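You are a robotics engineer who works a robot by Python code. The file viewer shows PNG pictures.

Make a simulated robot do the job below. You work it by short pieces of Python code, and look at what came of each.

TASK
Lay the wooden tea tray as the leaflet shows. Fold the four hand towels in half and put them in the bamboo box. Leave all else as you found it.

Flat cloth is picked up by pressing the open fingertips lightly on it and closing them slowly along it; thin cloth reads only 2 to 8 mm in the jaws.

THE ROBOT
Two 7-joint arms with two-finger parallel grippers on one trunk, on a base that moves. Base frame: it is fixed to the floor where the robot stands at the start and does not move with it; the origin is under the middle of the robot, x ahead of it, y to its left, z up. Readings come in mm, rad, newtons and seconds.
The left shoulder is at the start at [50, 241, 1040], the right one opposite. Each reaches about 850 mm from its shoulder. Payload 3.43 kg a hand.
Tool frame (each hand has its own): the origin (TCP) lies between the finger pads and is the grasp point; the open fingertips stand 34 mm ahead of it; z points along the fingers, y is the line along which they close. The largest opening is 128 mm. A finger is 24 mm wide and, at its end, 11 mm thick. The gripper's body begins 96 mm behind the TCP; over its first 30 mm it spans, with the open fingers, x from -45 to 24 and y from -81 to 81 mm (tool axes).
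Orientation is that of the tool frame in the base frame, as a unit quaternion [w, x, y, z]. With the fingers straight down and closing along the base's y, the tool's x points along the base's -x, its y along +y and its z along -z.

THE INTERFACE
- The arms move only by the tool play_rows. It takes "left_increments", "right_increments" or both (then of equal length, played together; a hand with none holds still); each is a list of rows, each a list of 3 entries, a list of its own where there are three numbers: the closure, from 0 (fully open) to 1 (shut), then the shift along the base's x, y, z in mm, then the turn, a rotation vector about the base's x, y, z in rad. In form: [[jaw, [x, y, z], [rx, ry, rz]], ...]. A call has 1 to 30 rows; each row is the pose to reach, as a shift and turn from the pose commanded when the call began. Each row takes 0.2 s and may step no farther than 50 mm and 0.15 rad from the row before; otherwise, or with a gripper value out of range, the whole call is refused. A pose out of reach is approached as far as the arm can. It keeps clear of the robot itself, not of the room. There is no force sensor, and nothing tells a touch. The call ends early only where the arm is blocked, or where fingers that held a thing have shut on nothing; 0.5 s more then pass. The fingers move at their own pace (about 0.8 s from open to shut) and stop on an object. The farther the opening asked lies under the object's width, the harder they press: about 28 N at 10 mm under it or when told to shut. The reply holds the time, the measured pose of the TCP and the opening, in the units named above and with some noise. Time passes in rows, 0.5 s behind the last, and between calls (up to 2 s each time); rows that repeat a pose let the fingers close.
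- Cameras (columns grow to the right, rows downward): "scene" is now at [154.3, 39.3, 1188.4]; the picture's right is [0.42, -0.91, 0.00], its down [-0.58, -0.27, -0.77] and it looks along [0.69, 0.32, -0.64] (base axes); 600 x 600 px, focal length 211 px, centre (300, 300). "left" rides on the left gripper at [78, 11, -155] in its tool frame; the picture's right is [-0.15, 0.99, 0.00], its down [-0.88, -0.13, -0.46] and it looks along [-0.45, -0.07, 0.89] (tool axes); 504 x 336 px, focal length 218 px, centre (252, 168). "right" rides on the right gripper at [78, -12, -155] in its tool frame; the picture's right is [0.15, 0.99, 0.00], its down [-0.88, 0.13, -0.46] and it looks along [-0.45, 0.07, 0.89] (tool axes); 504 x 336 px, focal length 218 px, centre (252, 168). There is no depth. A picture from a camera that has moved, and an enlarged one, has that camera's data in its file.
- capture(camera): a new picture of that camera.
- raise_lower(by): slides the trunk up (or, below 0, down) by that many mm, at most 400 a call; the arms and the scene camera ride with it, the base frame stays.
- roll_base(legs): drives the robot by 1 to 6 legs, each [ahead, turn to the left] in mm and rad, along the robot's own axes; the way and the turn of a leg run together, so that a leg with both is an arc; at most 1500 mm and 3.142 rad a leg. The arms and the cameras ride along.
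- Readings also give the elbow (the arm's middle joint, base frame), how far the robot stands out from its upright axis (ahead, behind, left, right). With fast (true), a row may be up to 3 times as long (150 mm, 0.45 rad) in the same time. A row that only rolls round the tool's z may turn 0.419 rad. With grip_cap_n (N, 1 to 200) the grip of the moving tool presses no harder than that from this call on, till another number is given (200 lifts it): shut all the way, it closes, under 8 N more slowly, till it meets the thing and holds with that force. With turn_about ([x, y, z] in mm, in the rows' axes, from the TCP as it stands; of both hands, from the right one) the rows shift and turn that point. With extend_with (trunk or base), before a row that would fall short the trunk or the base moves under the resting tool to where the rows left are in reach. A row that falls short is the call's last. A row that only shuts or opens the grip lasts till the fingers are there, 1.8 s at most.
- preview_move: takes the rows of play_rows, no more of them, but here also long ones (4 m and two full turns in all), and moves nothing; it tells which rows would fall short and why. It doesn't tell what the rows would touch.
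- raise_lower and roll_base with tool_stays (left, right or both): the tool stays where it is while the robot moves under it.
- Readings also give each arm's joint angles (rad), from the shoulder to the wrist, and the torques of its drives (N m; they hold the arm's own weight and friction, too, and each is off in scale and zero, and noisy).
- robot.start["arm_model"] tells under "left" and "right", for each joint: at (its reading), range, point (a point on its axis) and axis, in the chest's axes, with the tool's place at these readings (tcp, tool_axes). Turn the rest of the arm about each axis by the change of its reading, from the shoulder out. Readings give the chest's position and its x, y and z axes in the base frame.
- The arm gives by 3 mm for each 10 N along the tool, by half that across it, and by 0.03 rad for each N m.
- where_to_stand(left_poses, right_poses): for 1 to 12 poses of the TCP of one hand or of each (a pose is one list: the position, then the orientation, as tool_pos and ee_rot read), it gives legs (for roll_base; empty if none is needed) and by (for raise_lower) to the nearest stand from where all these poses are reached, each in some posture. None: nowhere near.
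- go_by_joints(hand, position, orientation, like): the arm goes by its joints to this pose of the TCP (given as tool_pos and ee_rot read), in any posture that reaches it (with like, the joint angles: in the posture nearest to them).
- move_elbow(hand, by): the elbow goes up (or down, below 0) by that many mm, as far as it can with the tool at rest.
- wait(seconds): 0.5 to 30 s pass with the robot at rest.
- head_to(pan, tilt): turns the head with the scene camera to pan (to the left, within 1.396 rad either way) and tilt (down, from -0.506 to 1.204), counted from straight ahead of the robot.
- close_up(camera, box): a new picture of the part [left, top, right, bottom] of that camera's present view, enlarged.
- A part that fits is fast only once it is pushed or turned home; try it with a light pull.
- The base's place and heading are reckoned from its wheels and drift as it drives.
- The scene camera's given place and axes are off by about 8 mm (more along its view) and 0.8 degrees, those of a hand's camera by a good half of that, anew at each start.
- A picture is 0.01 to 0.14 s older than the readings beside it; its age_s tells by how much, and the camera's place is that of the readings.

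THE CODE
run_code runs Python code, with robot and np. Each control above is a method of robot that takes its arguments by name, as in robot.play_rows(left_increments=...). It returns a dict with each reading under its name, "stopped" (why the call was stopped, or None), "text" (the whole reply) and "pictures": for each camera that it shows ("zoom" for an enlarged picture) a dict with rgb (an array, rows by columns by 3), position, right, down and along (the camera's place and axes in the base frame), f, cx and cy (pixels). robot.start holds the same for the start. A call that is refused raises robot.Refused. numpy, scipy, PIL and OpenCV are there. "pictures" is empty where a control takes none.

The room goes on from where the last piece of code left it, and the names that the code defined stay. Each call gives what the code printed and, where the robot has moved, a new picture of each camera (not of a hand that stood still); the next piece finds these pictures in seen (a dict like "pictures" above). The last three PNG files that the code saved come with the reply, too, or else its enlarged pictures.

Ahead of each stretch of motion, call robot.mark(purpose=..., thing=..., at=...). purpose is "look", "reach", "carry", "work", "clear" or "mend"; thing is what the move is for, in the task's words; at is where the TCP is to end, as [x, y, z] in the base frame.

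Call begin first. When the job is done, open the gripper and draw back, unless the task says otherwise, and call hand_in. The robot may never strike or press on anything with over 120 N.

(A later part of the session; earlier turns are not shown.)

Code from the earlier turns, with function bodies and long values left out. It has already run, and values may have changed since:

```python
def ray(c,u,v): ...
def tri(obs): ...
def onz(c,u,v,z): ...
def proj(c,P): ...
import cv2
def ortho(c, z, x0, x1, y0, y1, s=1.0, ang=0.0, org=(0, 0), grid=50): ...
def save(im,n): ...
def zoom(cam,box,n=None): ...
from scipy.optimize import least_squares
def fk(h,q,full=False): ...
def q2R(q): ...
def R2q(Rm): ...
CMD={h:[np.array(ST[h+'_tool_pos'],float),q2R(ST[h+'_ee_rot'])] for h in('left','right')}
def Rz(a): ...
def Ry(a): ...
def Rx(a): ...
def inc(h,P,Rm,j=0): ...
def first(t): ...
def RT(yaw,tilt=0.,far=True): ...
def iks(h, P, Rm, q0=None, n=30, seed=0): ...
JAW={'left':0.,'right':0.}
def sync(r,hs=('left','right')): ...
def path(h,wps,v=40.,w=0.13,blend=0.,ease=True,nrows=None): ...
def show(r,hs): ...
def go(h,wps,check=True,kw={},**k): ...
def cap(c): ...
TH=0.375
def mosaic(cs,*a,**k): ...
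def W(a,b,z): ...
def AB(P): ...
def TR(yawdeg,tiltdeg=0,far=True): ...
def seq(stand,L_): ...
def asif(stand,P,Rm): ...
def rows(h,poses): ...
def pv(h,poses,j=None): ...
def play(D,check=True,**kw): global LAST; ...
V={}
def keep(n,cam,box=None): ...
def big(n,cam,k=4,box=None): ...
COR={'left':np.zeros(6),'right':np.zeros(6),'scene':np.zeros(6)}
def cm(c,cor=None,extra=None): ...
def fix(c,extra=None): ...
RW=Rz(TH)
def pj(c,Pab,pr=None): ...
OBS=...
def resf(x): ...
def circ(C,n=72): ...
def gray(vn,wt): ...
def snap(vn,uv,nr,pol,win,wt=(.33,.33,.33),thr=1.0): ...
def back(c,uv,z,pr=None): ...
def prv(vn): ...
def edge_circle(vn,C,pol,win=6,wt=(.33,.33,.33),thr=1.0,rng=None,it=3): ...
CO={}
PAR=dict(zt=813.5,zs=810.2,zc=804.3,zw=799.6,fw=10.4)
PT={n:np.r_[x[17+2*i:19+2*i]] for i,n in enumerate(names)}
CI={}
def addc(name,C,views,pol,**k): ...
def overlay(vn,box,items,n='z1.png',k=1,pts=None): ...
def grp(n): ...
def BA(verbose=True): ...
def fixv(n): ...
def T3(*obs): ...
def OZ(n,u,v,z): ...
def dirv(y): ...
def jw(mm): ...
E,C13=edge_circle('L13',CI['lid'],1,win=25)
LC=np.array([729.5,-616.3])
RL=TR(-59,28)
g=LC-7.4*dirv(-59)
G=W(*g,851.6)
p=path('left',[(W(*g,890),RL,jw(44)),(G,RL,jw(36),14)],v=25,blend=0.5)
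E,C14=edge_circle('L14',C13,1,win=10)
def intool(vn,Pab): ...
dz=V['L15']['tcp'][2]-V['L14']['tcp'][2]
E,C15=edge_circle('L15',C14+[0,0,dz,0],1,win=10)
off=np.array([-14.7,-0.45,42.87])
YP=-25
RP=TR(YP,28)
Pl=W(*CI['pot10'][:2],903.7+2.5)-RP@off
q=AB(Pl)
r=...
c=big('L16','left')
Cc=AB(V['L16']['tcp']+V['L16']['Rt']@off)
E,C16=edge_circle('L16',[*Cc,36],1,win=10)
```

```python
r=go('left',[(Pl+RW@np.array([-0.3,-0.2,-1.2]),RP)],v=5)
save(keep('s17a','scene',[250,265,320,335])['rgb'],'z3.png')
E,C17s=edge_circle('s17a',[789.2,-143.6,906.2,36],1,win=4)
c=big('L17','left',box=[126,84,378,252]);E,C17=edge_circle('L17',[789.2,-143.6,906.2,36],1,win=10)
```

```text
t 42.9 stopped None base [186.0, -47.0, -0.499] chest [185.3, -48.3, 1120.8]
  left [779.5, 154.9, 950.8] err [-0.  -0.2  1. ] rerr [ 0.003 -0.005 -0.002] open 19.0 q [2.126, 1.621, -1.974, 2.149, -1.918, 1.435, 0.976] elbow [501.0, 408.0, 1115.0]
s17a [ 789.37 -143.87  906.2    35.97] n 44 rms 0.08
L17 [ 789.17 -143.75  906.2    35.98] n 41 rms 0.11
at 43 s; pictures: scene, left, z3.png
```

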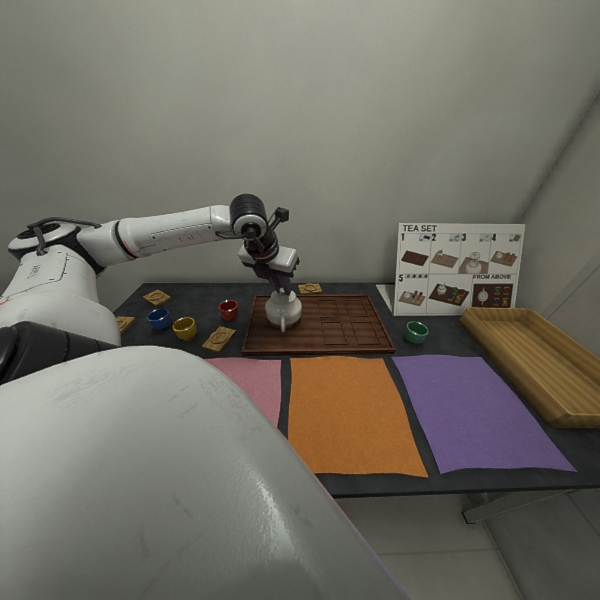

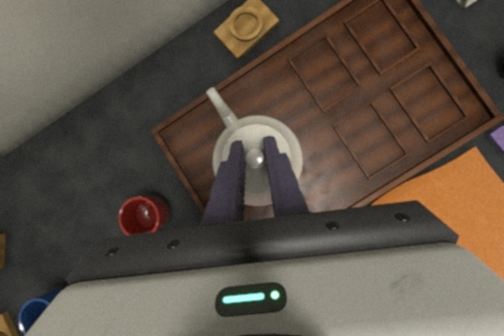

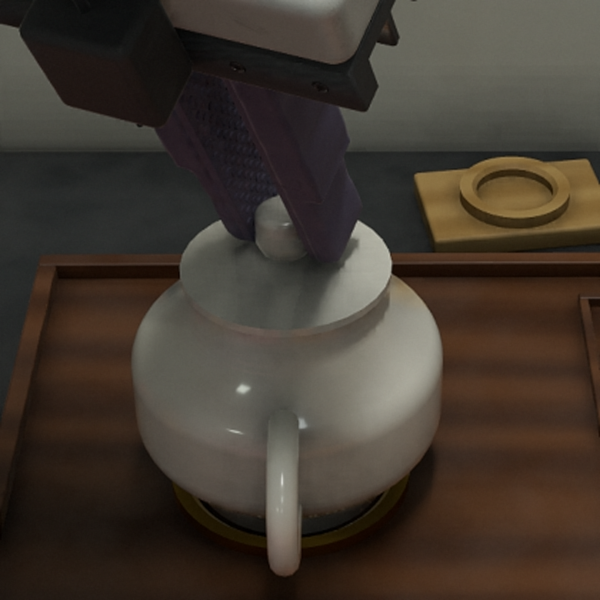

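```python
def rectpts(c,yaw,L_,W_,z,n=9,m=0.8):
    u=dirv(yaw);v=dirv(yaw+90);P=[];N=[]
    for d,e,h1,h2 in((u,v,L_/2,W_/2),(-u,v,L_/2,W_/2),(v,u,W_/2,L_/2),(-v,u,W_/2,L_/2)):
        for t in np.linspace(-m,m,n):
            P.append([*(np.array(c[:2])+d*h1+e*h2*t),z]);N.append([*d,0])
    return np.array(P),np.array(N)
def edge_rect(vn,c,yaw,L_,W_,z,pol=1,win=6,wt=(.5,.5,-.5),sides=(0,1,2,3),free=True,n=9,thr=1.0,sil=None,quiet=False):
    x=np.array([c[0],c[1],yaw,L_,W_],float);cam=V[vn];cp=AB(prv(vn)[0])
    for it in range(3):
        P,N=rectpts(x[:2],x[2],x[3],x[4],z,n);Es=[];S_=[];Z=[]
        for sd in sides:
            Ps=P[sd*n:(sd+1)*n].copy();Ns=N[sd*n:(sd+1)*n]
            zz=z
            if sil is not None and (cp-Ps.mean(0))@Ns[0]>0: zz=sil
            Ps[:,2]=zz
            uv=pj(cam,Ps,prv(vn));u2=pj(cam,Ps+Ns*.1,prv(vn));tg=uv[-1]-uv[0];nr=np.array([tg[1],-tg[0]])/np.linalg.norm(tg);nr*=np.sign((u2-uv)[0]@nr)
            E=snap(vn,uv,np.tile(nr,(n,1)),pol,win if it==0 else 3,wt,thr)
            if len(E): Es.append(back(cam,E,zz,prv(vn))[0][:,:2]);S_+=[sd]*len(E)
        Q=np.vstack(Es);S_=np.array(S_)
        def f(y):
            ang=y[2]+np.array([0,180,90,270])[S_];nn=np.c_[np.cos(np.radians(ang)),np.sin(np.radians(ang))]
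            return np.r_[((Q-y[:2])*nn).sum(1)-np.where(S_<2,y[3],y[4])/2,(y[3:]-[L_,W_])*(0.01 if free else 10),(y[:2]-c[:2])*0.003]
        s=least_squares(f,x,loss='cauchy',f_scale=.3);x=s.x
    if not quiet: print(vn,'rect',x.round(2),'n',np.bincount(S_,minlength=4),'med',np.median(np.abs(s.fun[:-4])).round(2))
    return x
c4=np.mean([PT[k] for k in('c4a','c4b','c4c','c4d')],0)
for vn in('L16','L5','s17a'):
    edge_rect(vn,c4,99,83,56,808.5,win=8)
    edge_circle(vn,[*c4,813.5,26],0,win=4,thr=.5)
SL={}
for k in('FL','FR','NL','NR'):
    print(k,[PT[k+str(i)].round(1) for i in range(4) if k+str(i) in PT])
print([OZ('s3a',*uv,808.5) for uv in[(102,199),(176,237),(93,285),(20,241)]])
print([OZ('L6',*uv,808.5) for uv in[(1070,800),(1174,844)]])
save(V['L16']['rgb'][:1008,0:1100],'z1.png');save(V['L16']['rgb'][:800,900:2016],'z2.png')
```

```text
L16 rect [ 973.76 -239.04   98.5    83.69   55.9 ] n [9 9 9 7] med 0.01
L16 [ 973.63 -238.92  813.5    26.6 ] n 46 rms 0.25
L5 rect [ 973.37 -239.1    98.52   83.66   55.73] n [9 9 9 8] med 0.02
L5 [ 973.21 -238.95  813.5    26.51] n 42 rms 0.22
s17a rect [ 972.61 -239.28   98.47   83.34   56.16] n [9 2 8 5] med 0.01
s17a [ 975.61 -239.65  813.5    25.12] n 67 rms 0.12
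FL [array([ 799.6, -260. ]), array([ 799.7, -326.2]), array([ 892.3, -325.8]), array([ 892.7, -260.2])]
FR [array([ 799. , -354.9]), array([ 799.5, -421.1]), array([ 892.5, -355.9])]
NL [array([ 684.3, -260. ]), array([ 684.1, -325.4]), array([ 776.6, -325.6]), array([ 777.2, -259.8])]
NR [array([ 683.7, -354.8]), array([ 684.8, -420.7]), array([ 776. , -421.7]), array([ 776.3, -354.3])]
[array([965.1, 336.9, 808.5]), array([922.2, 270.1, 808.5]), array([873.8, 297.4, 808.5]), array([918.8, 364.6, 808.5])]
[array([920.4, 265.8, 808.5]), array([875.5, 299.3, 808.5])]
at 43 s; pictures: z1.png, z2.png
```

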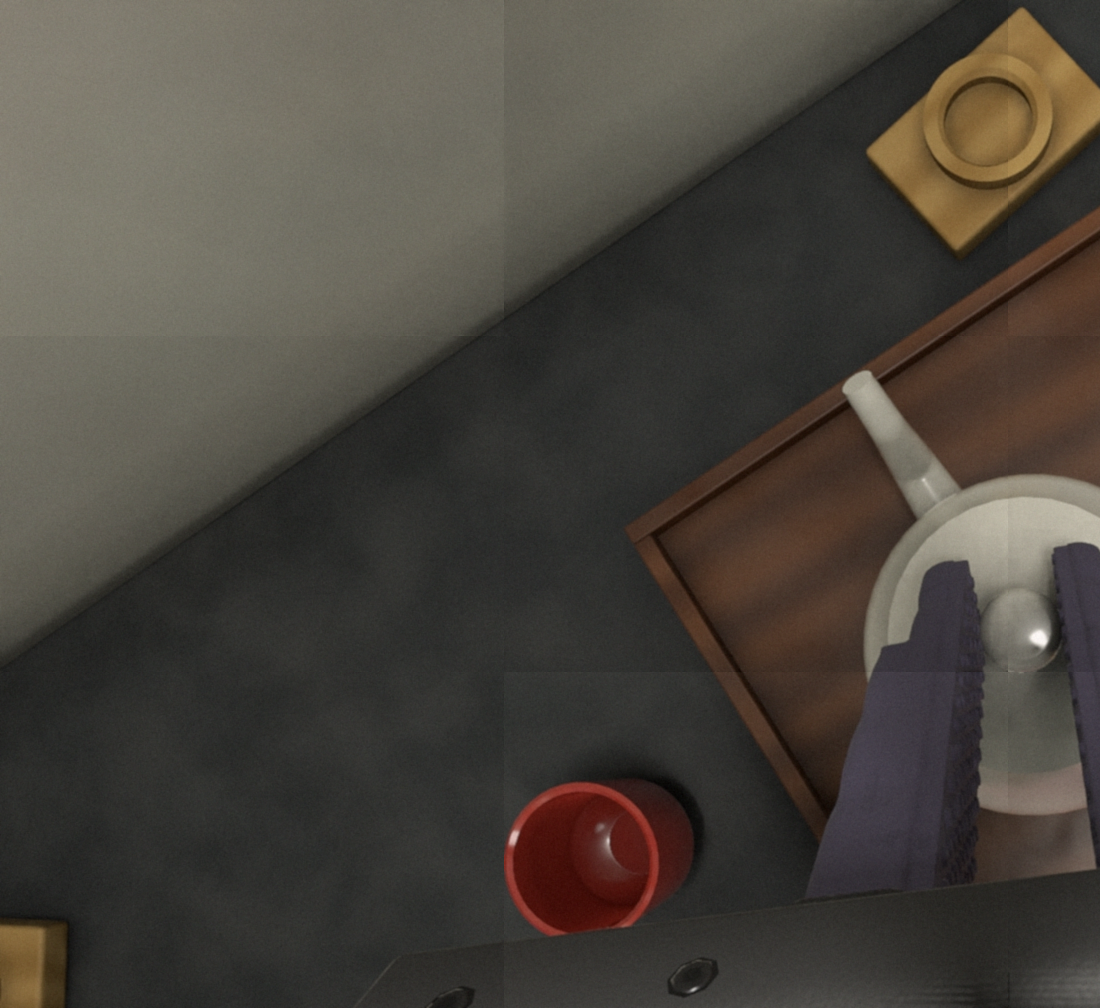

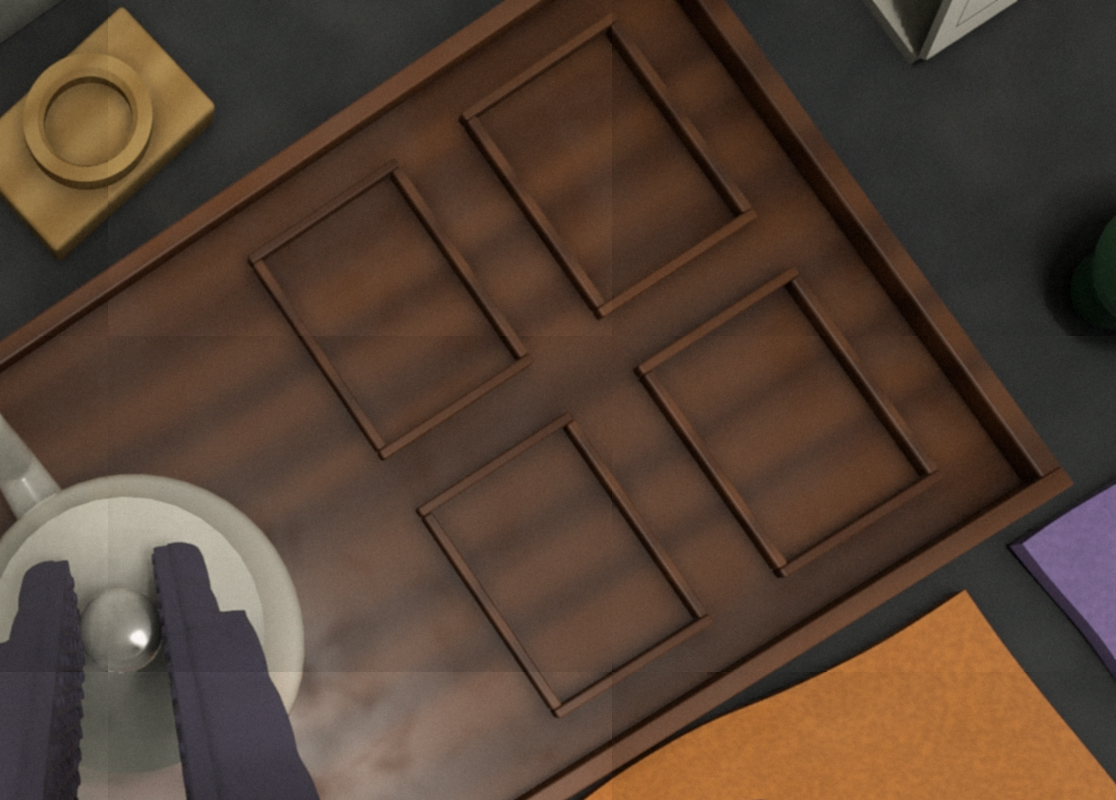

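```python
OBS['L16']=dict(FL3=(1150,259),FL2=(1293,161),FL1=(1432,363),FL0=(1284,459),FR3=(1362,116),FR2=(1511,15),FR1=(1656,215),FR0=(1501,318),NL3=(1319,510),NL2=(1468,414),NL1=(1609,623),NL0=(1459,716),NR3=(1540,369),NR2=(1696,268),NR1=(1838,476),NR0=(1683,577),tNR=(1973,483),oFR=(1864,591),tFL=(626,529))
CO[('L16','red')]=edge_circle('L16',CI['red'],1,win=8,wt=(1,-.3,-.3),rng=(250,130))[0]
CO[('L16','lid16')]=edge_circle('L16',C16,1,win=4)[0];CO[('s16a','lid16')]=edge_circle('s16a',C16,1,win=3,rng=(270,90))[0];CI['lid16']=C16.copy()
BA(False);print(PAR,COR['left'].round(4))
for k in('FL','FR','NL','NR'): SL[k]=np.mean([PT[k+str(i)] for i in range(4)],0)
print(SL)
x4=edge_rect('L16',c4,98.5,84,56,PAR['zc'],win=8)
R4=TR(x4[2]-90,22);g=x4[:2]-7.6*dirv(x4[2]-90);G=W(*g,836.5)
robot.mark(purpose='clear',thing='teapot lid',at=list(CMD['left'][0]+[0,0,35]))
p0=CMD['left'][0].copy()
play({'left':[(p0+[0,0,1],RP,jw(40))]},grip_cap_n=200)
robot.mark(purpose='reach',thing='coaster',at=list(G))
r=go('left',[(p0+[0,0,38],RP,jw(45),25),(W(900,-215,975),TR(-5,24),jw(85)),(W(g[0]-3,g[1],900),R4,jw(100))],v=40,blend=0.7)
c=big('L18','left');save(c['rgb'][200:1008,500:1600],'z2.png')
save(keep('s18a','scene',[250,255,330,335])['rgb'],'z3.png')
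x4=edge_rect('L18',x4,x4[2],84,56,PAR['zc'],win=8)
```

```text
L16 [812.94  30.83 852.32  28.08] n 48 rms 0.08
L16 [ 789.51 -143.35  921.16   35.95] n 40 rms 0.06
s16a [ 789.89 -143.39  921.16   35.99] n 21 rms 0.05
{'zt': np.float64(817.4990664686857), 'zs': np.float64(813.7206857017513), 'zc': np.float64(808.51621297248), 'zw': np.float64(803.3746452232043), 'fw': np.float64(10.509966039659385)} [-3.1526e+00  2.9234e+00 -8.6677e+00  5.7000e-03  2.0000e-03  5.8000e-03]
{'FL': array([ 846.13914565, -292.96989833]), 'FR': array([ 846.10880289, -388.13046916]), 'NL': array([ 730.53506666, -292.77275015]), 'NR': array([ 730.23409223, -387.97340072])}
L16 rect [ 973.31 -239.23   98.51   83.71   55.89] n [9 9 9 7] med 0.01
t 43.6 stopped None base [186.0, -47.0, -0.499] chest [185.4, -48.2, 1120.7]
  left [779.5, 154.9, 950.6] err [-0.  -0.2 -0.2] rerr [ 0.001 -0.005 -0.002] open 40.0 q [2.124, 1.623, -1.974, 2.15, -1.918, 1.435, 0.976] elbow [501.0, 408.0, 1115.0]
t 46.0 stopped None base [185.9, -47.0, -0.499] chest [185.3, -48.2, 1120.0]
  left [984.2, 128.8, 900.4] err [ 0.3 -0.2  0.4] rerr [ 0.006  0.001 -0.003] open 100.0 q [1.773, 0.826, -2.014, 0.916, -1.637, 1.255, 1.143] elbow [643.0, 221.0, 1157.0]
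L18 rect [ 973.18 -239.44   98.46   83.78   55.87] n [9 9 9 9] med 0.01
at 46 s; pictures: scene, left, z2.png, z3.png
```

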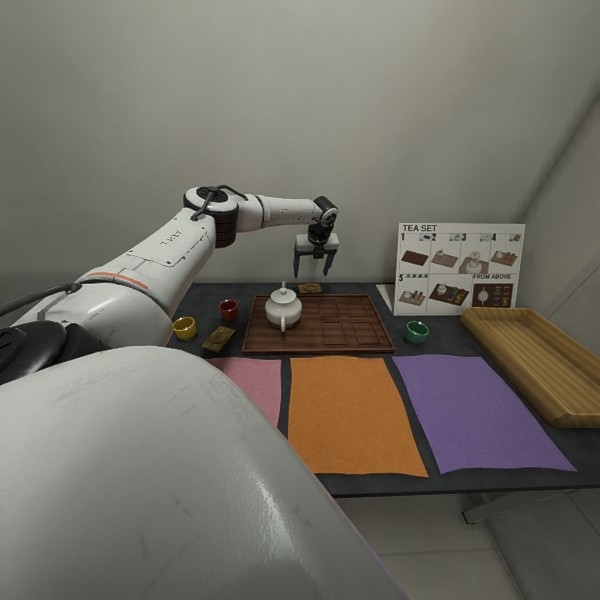

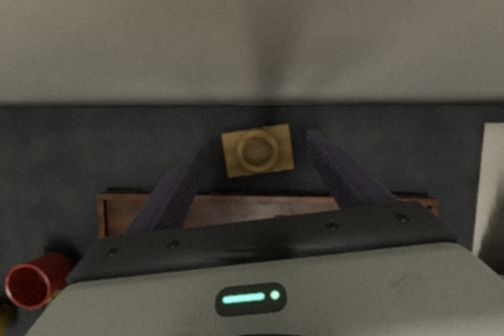

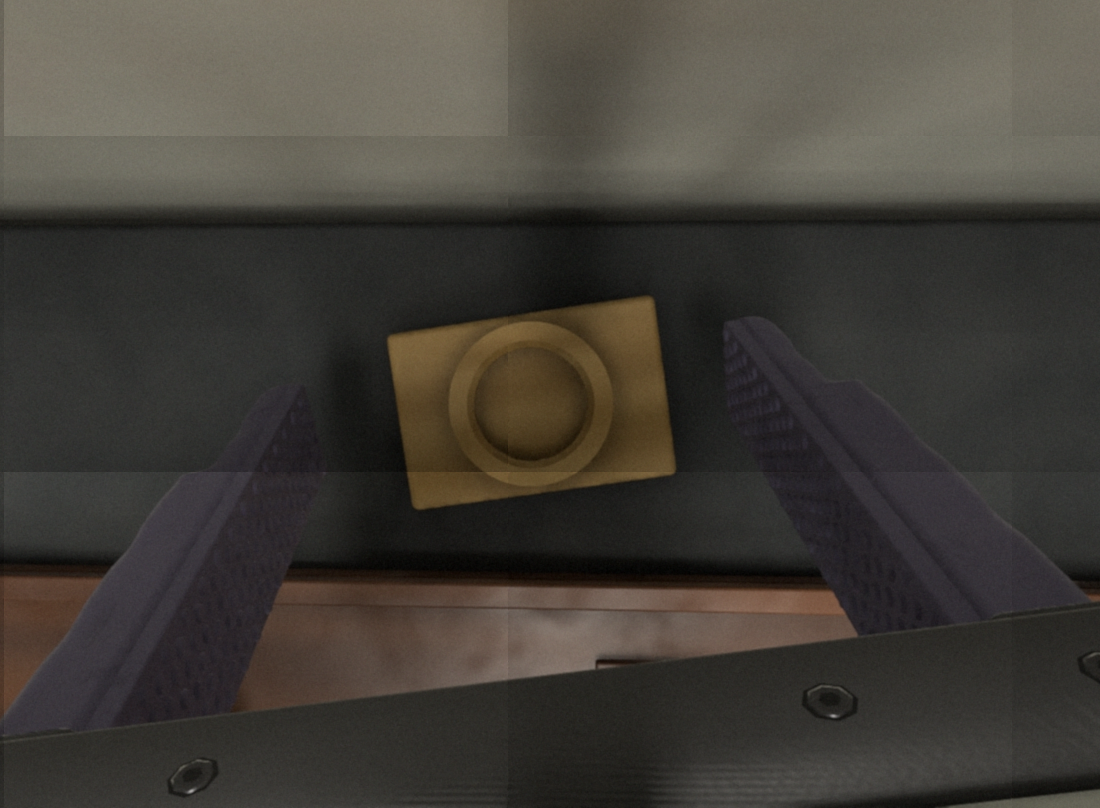

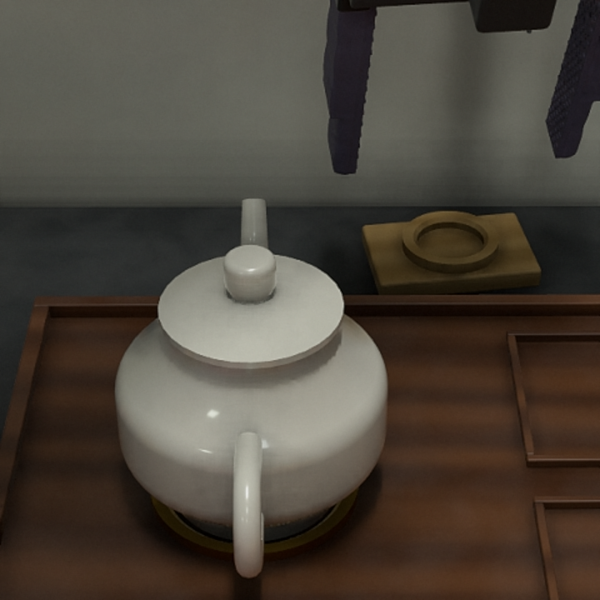

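```python
g=x4[:2]-7.6*dirv(x4[2]-90);G=W(*g,836.5)
r=play({'left':path('left',[(G,R4,jw(98))],v=20)+[(G,R4,jw(70))]},grip_cap_n=15)
assert 79<r['left_opening']<86
robot.mark(purpose='carry',thing='coaster',at=list(W(*SL['FR'],848)))
z0=r['left_tool_pos'][2]
r=go('left',[(G+[0,0,14],R4)],v=8)
c=big('L19','left',box=[126,84,378,252]);save(c['rgb'][380:900,700:1400],'z1.png')
dz=r['left_tool_pos'][2]-z0
xh=edge_rect('L19',x4,x4[2],84,56,PAR['zc']+dz,win=8,n=21)
off=intool('L19',[xh[0],xh[1],PAR['zc']+dz]);print(off,dz)
save(keep('s19','scene',[290,265,330,305])['rgb'],'z2.png')
```

```text
t 48.7 stopped None base [186.0, -47.0, -0.499] chest [185.4, -48.3, 1119.9]
  left [986.6, 130.0, 836.6] err [-0.1  0.1  0.1] rerr [ 0.006  0.001 -0.003] open 83.3 q [1.639, 0.803, -2.009, 0.866, -1.642, 1.136, 1.164] elbow [647.0, 213.0, 1127.0]
t 49.7 stopped None base [185.9, -47.1, -0.499] chest [185.4, -48.3, 1120.0]
  left [986.3, 129.9, 850.3] err [-0.4  0.  -0.2] rerr [ 0.006  0.001 -0.003] open 83.2 q [1.686, 0.805, -2.051, 0.88, -1.614, 1.148, 1.161] elbow [647.0, 214.0, 1137.0]
L19 rect [ 972.56 -238.33   98.35   83.23   55.84] n [19 18 21 21] med 0.06
[-3.7  -0.83 28.82] 13.699999999999932
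at 50 s; pictures: scene, left, z1.png, z2.png
```

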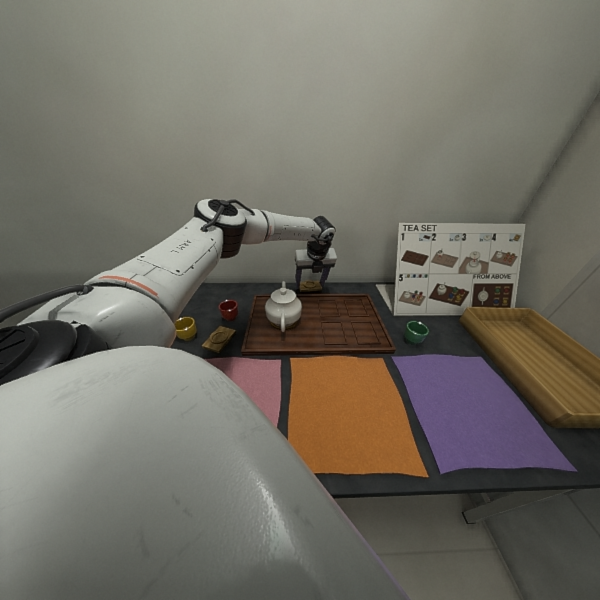

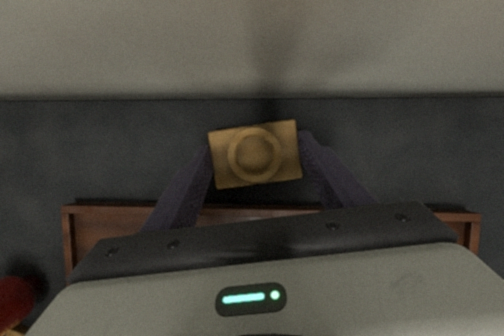

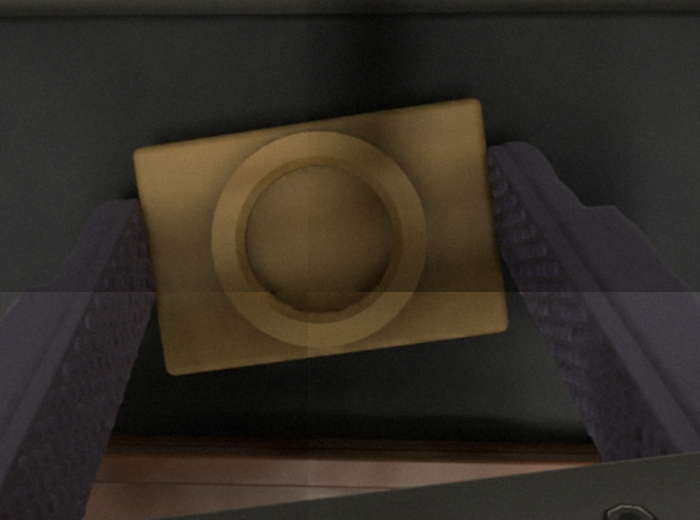

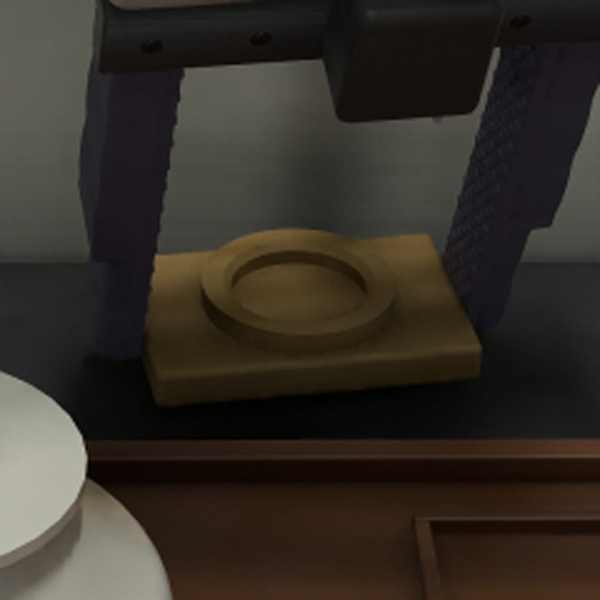

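```python
ZCT=PAR['zc']+11.9
RP=TR(-90,22);Pl=W(*SL['FR'],ZCT)-RP@off;q=AB(Pl);print(q)
r=go('left',[(W(g[0]-8,g[1]-3,885),R4,None,25),(W(885,-330,892),TR(-45,22)),(Pl+[0,0,35],TR(-87,22)),(Pl+[0,0,9],RP,None,14)],v=35,w=0.14,blend=0.8)
c=big('L20','left');save(c['rgb'][200:1008,400:1600],'z1.png')
save(keep('s20','scene',[335,285,385,335])['rgb'],'z2.png')
Cc=AB(c['tcp']+c['Rt']@off)
xh=edge_rect('L20',Cc,0,84,56,Cc[2],win=8,n=21);print(Cc,SL['FR'])
```

```text
[ 845.27880289 -380.7648874   848.52369606]
t 53.6 stopped None base [186.0, -47.0, -0.499] chest [185.4, -48.2, 1120.7]
  left [925.5, -44.7, 857.6] err [-0.5  0.   0.1] rerr [0.001 0.001 0.003] open 83.2 q [1.585, 0.789, -1.773, 0.967, -1.241, 1.091, -0.586] elbow [649.0, 207.0, 1120.0]
L20 rect [ 8.4537e+02 -3.8755e+02  1.5000e-01  8.2110e+01  5.5730e+01] n [21 14 21 21] med 0.05
[ 845.64501345 -387.90038419  829.48107042] [ 846.10880289 -388.13046916]
at 54 s; pictures: scene, left, z1.png, z2.png
```

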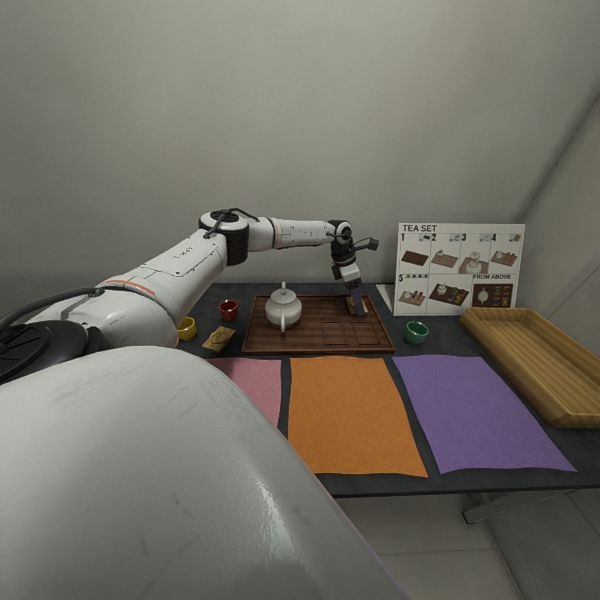

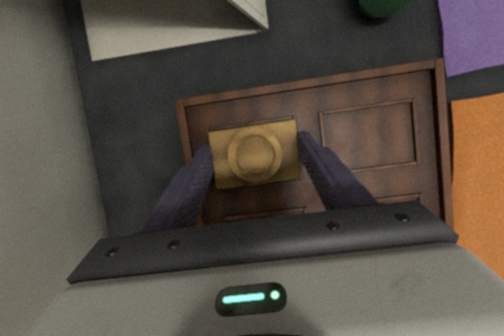

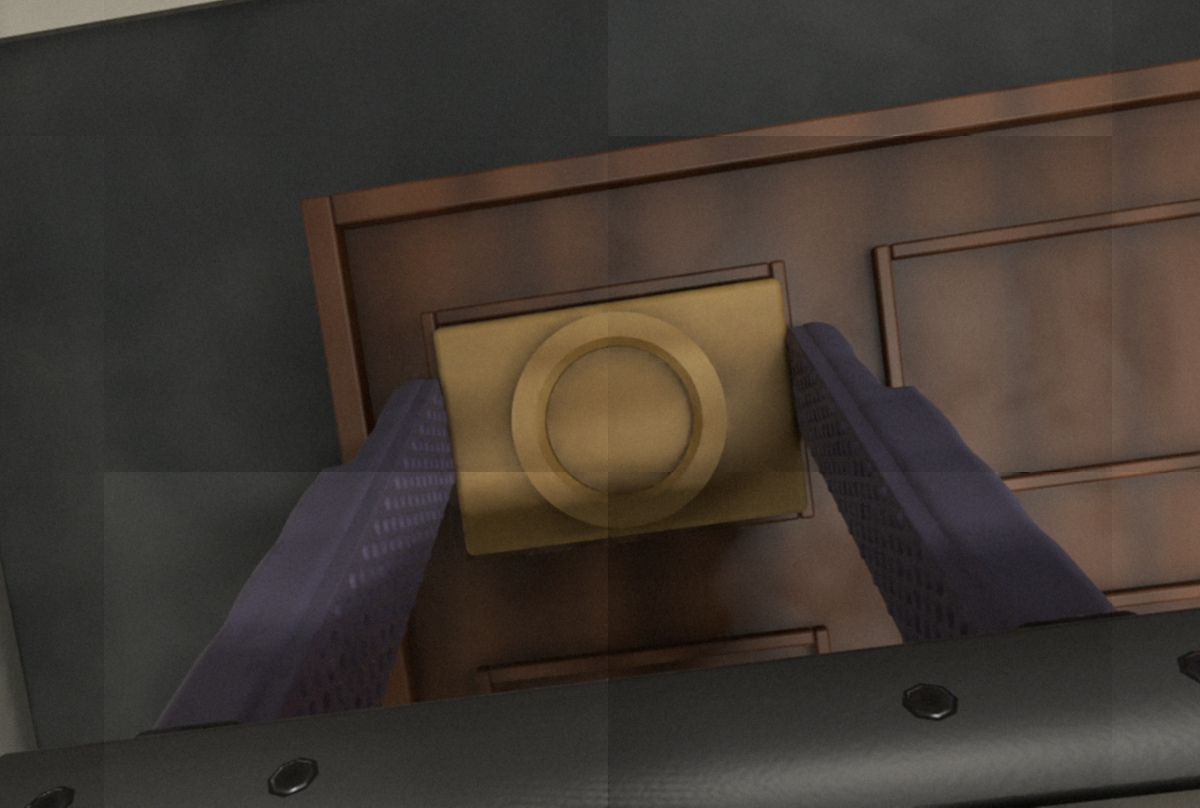

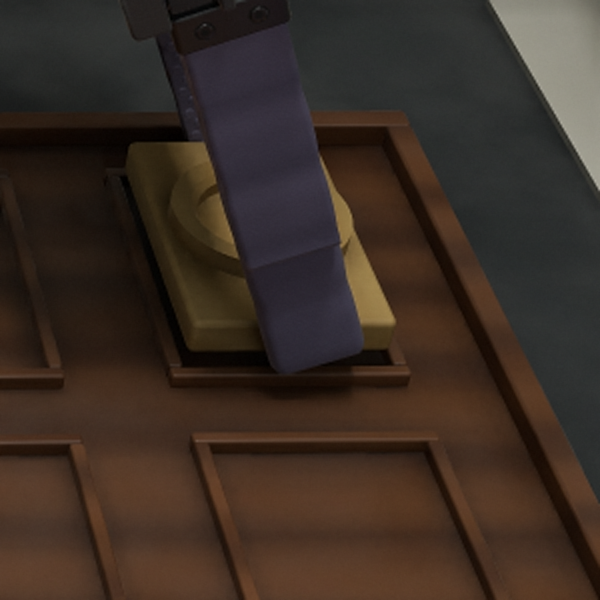

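```python
dd=[]
for k,uv in dict(FR2=(822,512),FR1=(1186,460),FR0=(1214,717),NR2=(1274,447),FL1=(1228,825)).items():
    p=OZ('L20',*uv,PAR['zs']);dd.append(p[:2]-PT[k]);print(k,p,PT[k].round(1))
d=SL['FR']+np.mean(dd[:3],0)-Cc[:2];print(d)
assert np.abs(d).max()<2
Pn=Pl+RW@np.r_[d*0.8,0.2]
r=go('left',[(Pn,RP)],v=4)
save(keep('s21','scene',[335,285,385,335])['rgb'],'z2.png')
```

```text
FR2 [ 892.5 -421.8  813.7] [ 892.8 -420.8]
FR1 [ 798.8 -421.3  813.7] [ 800.  -421.2]
FR0 [ 799.6 -355.6  813.7] [ 799.2 -354.8]
NR2 [ 776.9 -421.3  813.7] [ 776.  -421.8]
FL1 [ 799.4 -327.   813.7] [ 799.8 -325.9]
[ 0.10522916 -0.85747858]
t 54.6 stopped None base [185.9, -47.0, -0.499] chest [184.7, -48.1, 1120.8]
  left [926.1, -45.2, 853.0] err [-0.2  0.1  4.3] rerr [-0.003 -0.001  0.003] open 83.2 q [1.573, 0.782, -1.77, 0.956, -1.239, 1.082, -0.593] elbow [649.0, 205.0, 1117.0]
at 55 s; pictures: scene, left, z2.png
```

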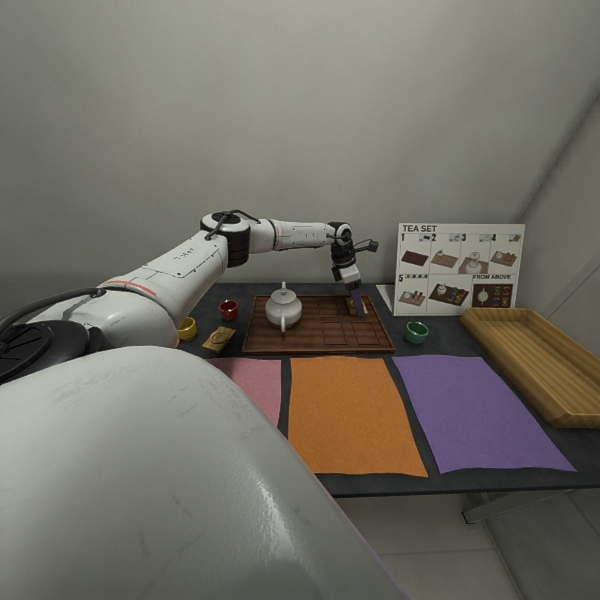

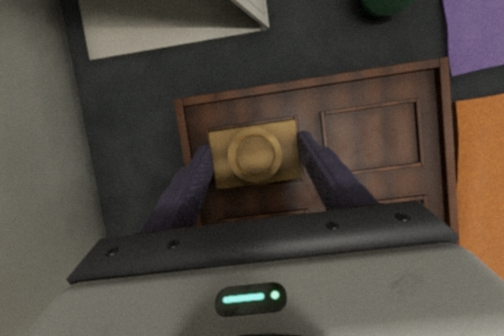

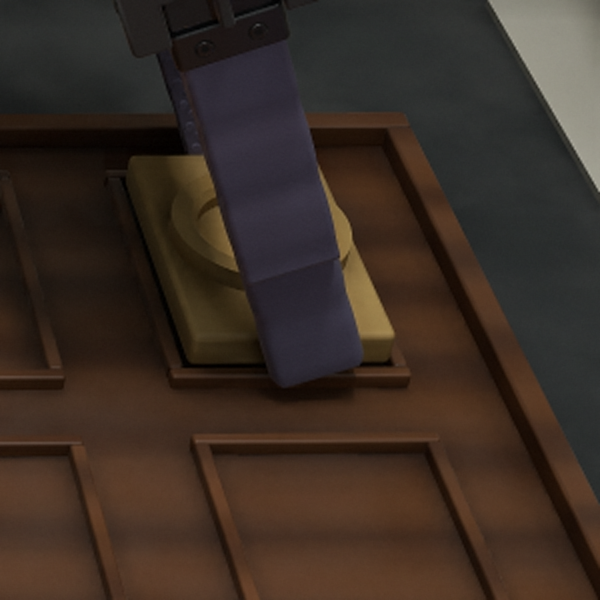

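```python
c=big('L21','left',k=6,box=[168,112,336,224])
Cc=AB(c['tcp']+c['Rt']@off)
xh=edge_rect('L21',Cc,0,84,56,Cc[2],win=8,n=21);print(Cc)
def ortho2(vn,z,a0,a1,b0,b1,s=8,grid=0):
    return ortho(fixv(vn),z,a0,a1,b0,b1,s,TH,grid=grid)
im=ortho2('L21',PAR['zs'],790,902,-430,-346)
P,_=rectpts(xh[:2],xh[2],84,56,0,30,1.0)
for p in P: cv2.circle(im,(int((-346-p[1])*8),int((902-p[0])*8)),1,(0,255,255),-1)
P,_=rectpts(SL['FR']+[-0.3,-0.6],0,93,66,0,30,1.0)
for p in P: cv2.circle(im,(int((-346-p[1])*8),int((902-p[0])*8)),1,(255,0,255),-1)
save(im,'z1.png')
save(keep('s21b','scene',[346,305,374,321])['rgb'],'z2.png')
```

```text
L21 rect [ 8.4591e+02 -3.8811e+02  1.9000e-01  8.2260e+01  5.5720e+01] n [21 12 21 21] med 0.04
[ 846.03774761 -388.70756139  824.91368769]
at 55 s; pictures: z1.png, z2.png
```

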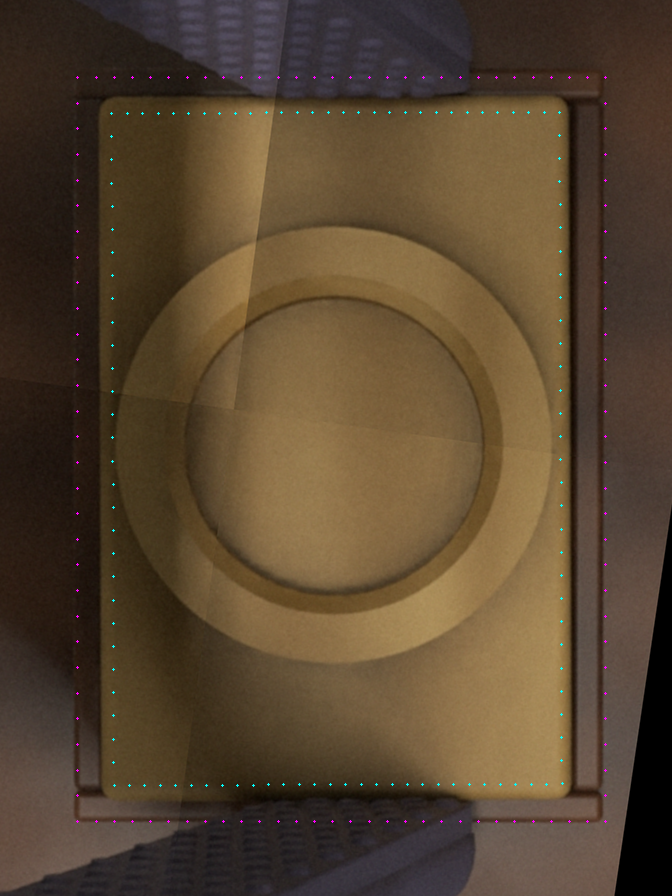

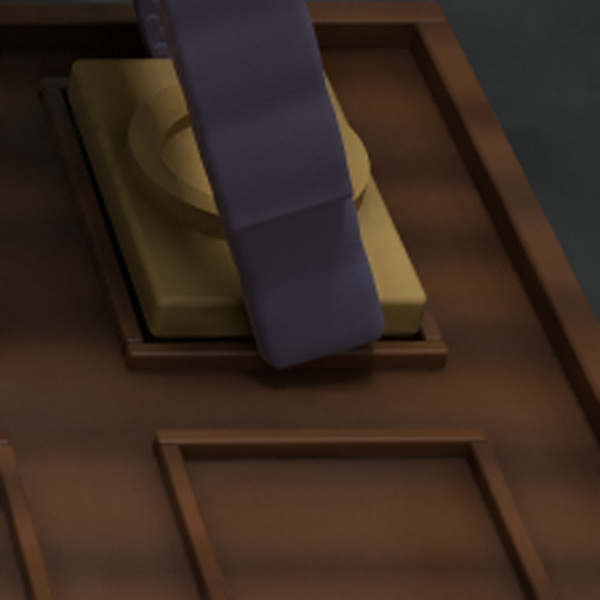

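```python
robot.mark(purpose='clear',thing='coaster',at=list(Pn+[0,0,50]))
r=play({'left':[(Pn+[0,0,3.8],RP,JAW['left']),(Pn+[0,0,3.8],RP,jw(94))]})
c=big('L22','left',k=6,box=[168,112,336,224]);xs=edge_rect('L22',SL['FR'],0,84,56,ZCT,win=8,n=21)
save(keep('s22b','scene',[346,305,374,321])['rgb'],'z2.png')
```

```text
t 55.3 stopped None base [186.0, -47.1, -0.499] chest [185.6, -48.2, 1120.6]
  left [926.6, -45.1, 851.8] err [ 0.3  0.2 -0.7] rerr [-0.    -0.     0.003] open 94.4 q [1.573, 0.785, -1.772, 0.96, -1.243, 1.08, -0.592] elbow [649.0, 206.0, 1117.0]
L22 rect [ 8.4540e+02 -3.8808e+02  2.8000e-01  8.3450e+01  5.5680e+01] n [21 21 21 21] med 0.03
at 55 s; pictures: scene, left, z2.png
```

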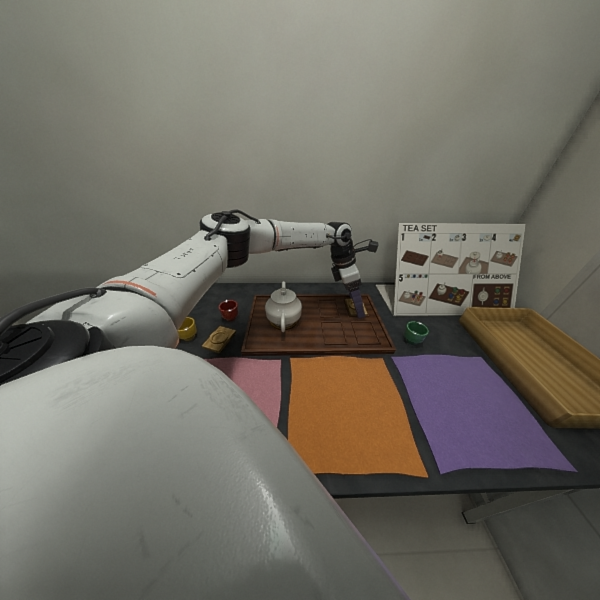

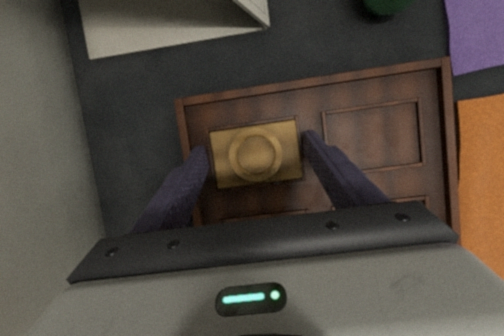

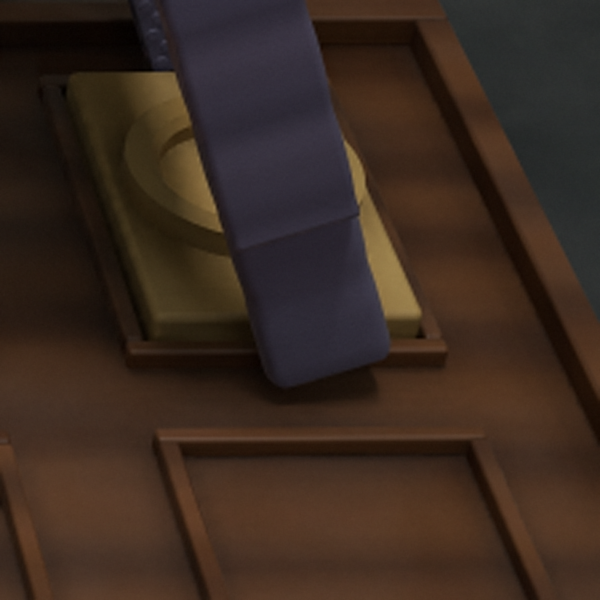

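```python
x2=np.array([920,317.,57]);T2=10
R2_=TR(x2[2],T2);g=x2[:2]-4*dirv(x2[2])
robot.mark(purpose='reach',thing='coaster',at=list(W(*g,839)))
r=go('left',[(Pn+[0,0,55],RP,jw(94),30),(W(855,-270,965),TR(-62,20)),(W(865,-120,980),TR(-25,17)),(W(890,190,950),TR(35,12),jw(75)),(W(*g,895),R2_,jw(72))],v=45,w=0.14,blend=1.0)
c=big('L23','left');save(c['rgb'][0:1008,400:1700],'z1.png')
x2=edge_rect('L23',x2,x2[2],84,56,PAR['zc'],win=14,n=15)
save(keep('s23','scene',[300,280,400,360])['rgb'],'z2.png')
```

```text
t 60.3 stopped None base [185.9, -47.0, -0.499] chest [185.4, -48.3, 1120.4]
  left [738.8, 628.2, 894.7] err [-0.4  0.2 -0.3] rerr [ 0.002  0.    -0.001] open 74.2 q [2.098, 1.691, -1.871, 0.644, -1.915, 1.536, 0.824] elbow [484.0, 416.0, 1106.0]
L23 rect [920.65 319.06  55.58  84.    55.82] n [15 15 15 15] med 0.01
at 60 s; pictures: scene, left, z1.png, z2.png
```

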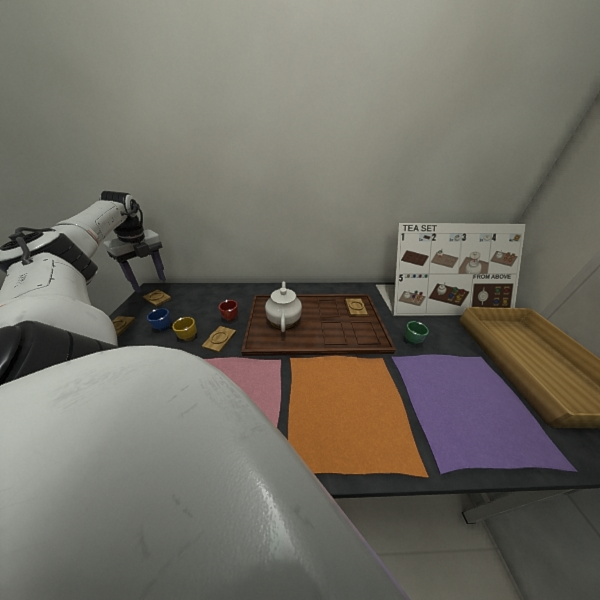

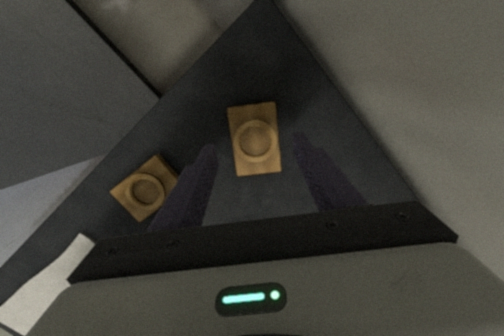

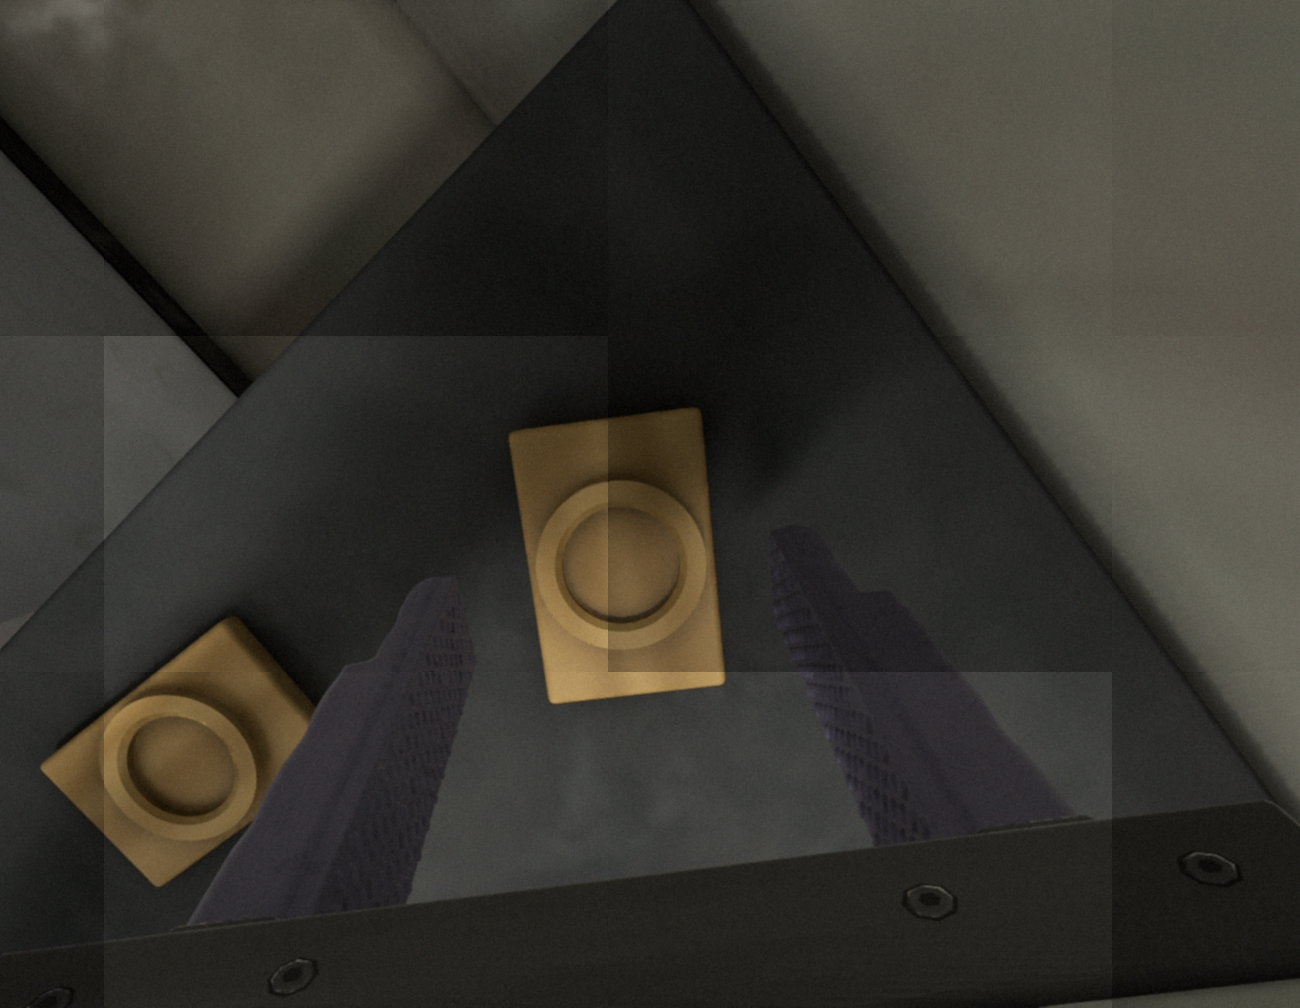

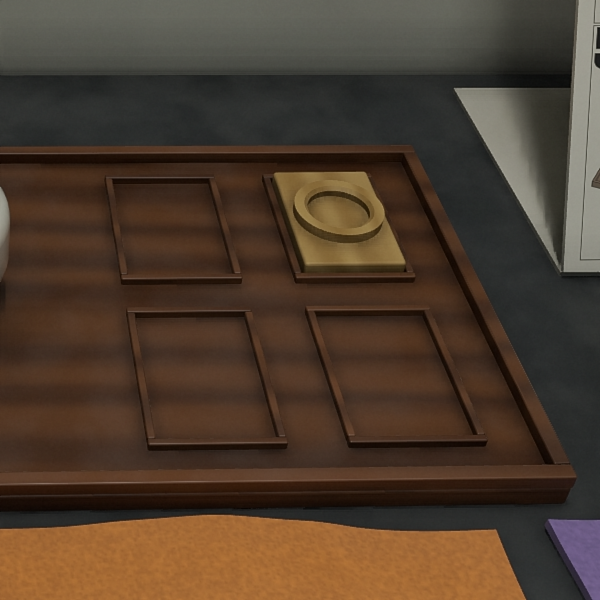

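```python
p=[OZ('L23',*uv,PAR['zc']) for uv in[(630,616),(440,767),(558,888)]];print(p)
c1=(p[0]+p[2])/2;d=p[0]-p[1];x1=edge_rect('L23',c1,np.degrees(np.arctan2(d[1],d[0])),84,56,PAR['zc'],win=8,n=15,sil=PAR['zc']-9.5)
def pick_coaster(x,T,tag,low=803.6):
    Rg=TR(x[2],T);t=np.radians(T)
    g=x[:2]+(12*np.sin(t)-34*np.sin(t))*dirv(x[2]);G=W(*g,low+12*np.sin(t)+34*np.cos(t))
    robot.mark(purpose='reach',thing='coaster',at=list(G))
    r=play({'left':path('left',[(G+[0,0,25],Rg,jw(70),25),(G,Rg,jw(68),14)],blend=0.5)+[(G,Rg,jw(42))]},grip_cap_n=18)
    assert 52<r['left_opening']<59
    z0=r['left_tool_pos'][2]
    robot.mark(purpose='carry',thing='coaster',at=list(G+[0,0,16]))
    r=go('left',[(G+[0,0,16],Rg)],v=10)
    c=big(tag,'left',box=[126,84,378,252]);save(c['rgb'][336:950,700:1400],'z1.png')
    dz=r['left_tool_pos'][2]-z0
    xh=edge_rect(tag,x,x[2],84,56,PAR['zc']+dz,win=10,n=21)
    off=intool(tag,[xh[0],xh[1],PAR['zc']+dz]);print(off,dz,r['left_opening'])
    return off,g
off,g=pick_coaster(x2,9,'L24')
```

```text
[array([818.8, 386.7, 808.5]), array([732.8, 394.5, 808.5]), array([727.6, 339.7, 808.5])]
L23 rect [771.39 363.47  -5.23  83.63  55.94] n [11 15 15  9] med 0.01
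t 63.0 stopped None base [186.0, -47.0, -0.499] chest [185.3, -48.3, 1120.4]
  left [739.1, 630.7, 839.0] err [ 0.1 -0.  -0.1] rerr [ 0.005 -0.003 -0.002] open 55.2 q [2.007, 1.648, -2.192, 0.553, -1.543, 1.328, 0.775] elbow [494.0, 412.0, 1107.0]
t 63.9 stopped None base [186.0, -47.0, -0.499] chest [185.4, -48.3, 1120.4]
  left [738.4, 630.7, 854.8] err [-0.6 -0.  -0.3] rerr [ 0.005 -0.003 -0.   ] open 55.2 q [2.018, 1.667, -2.068, 0.576, -1.662, 1.391, 0.782] elbow [489.0, 414.0, 1106.0]
L24 rect [919.61 319.51  55.55  84.25  55.73] n [21 21 18 17] med 0.01
[-1.57 -0.54 30.63] 15.799999999999955 55.2
at 64 s; pictures: scene, left, z1.png
```

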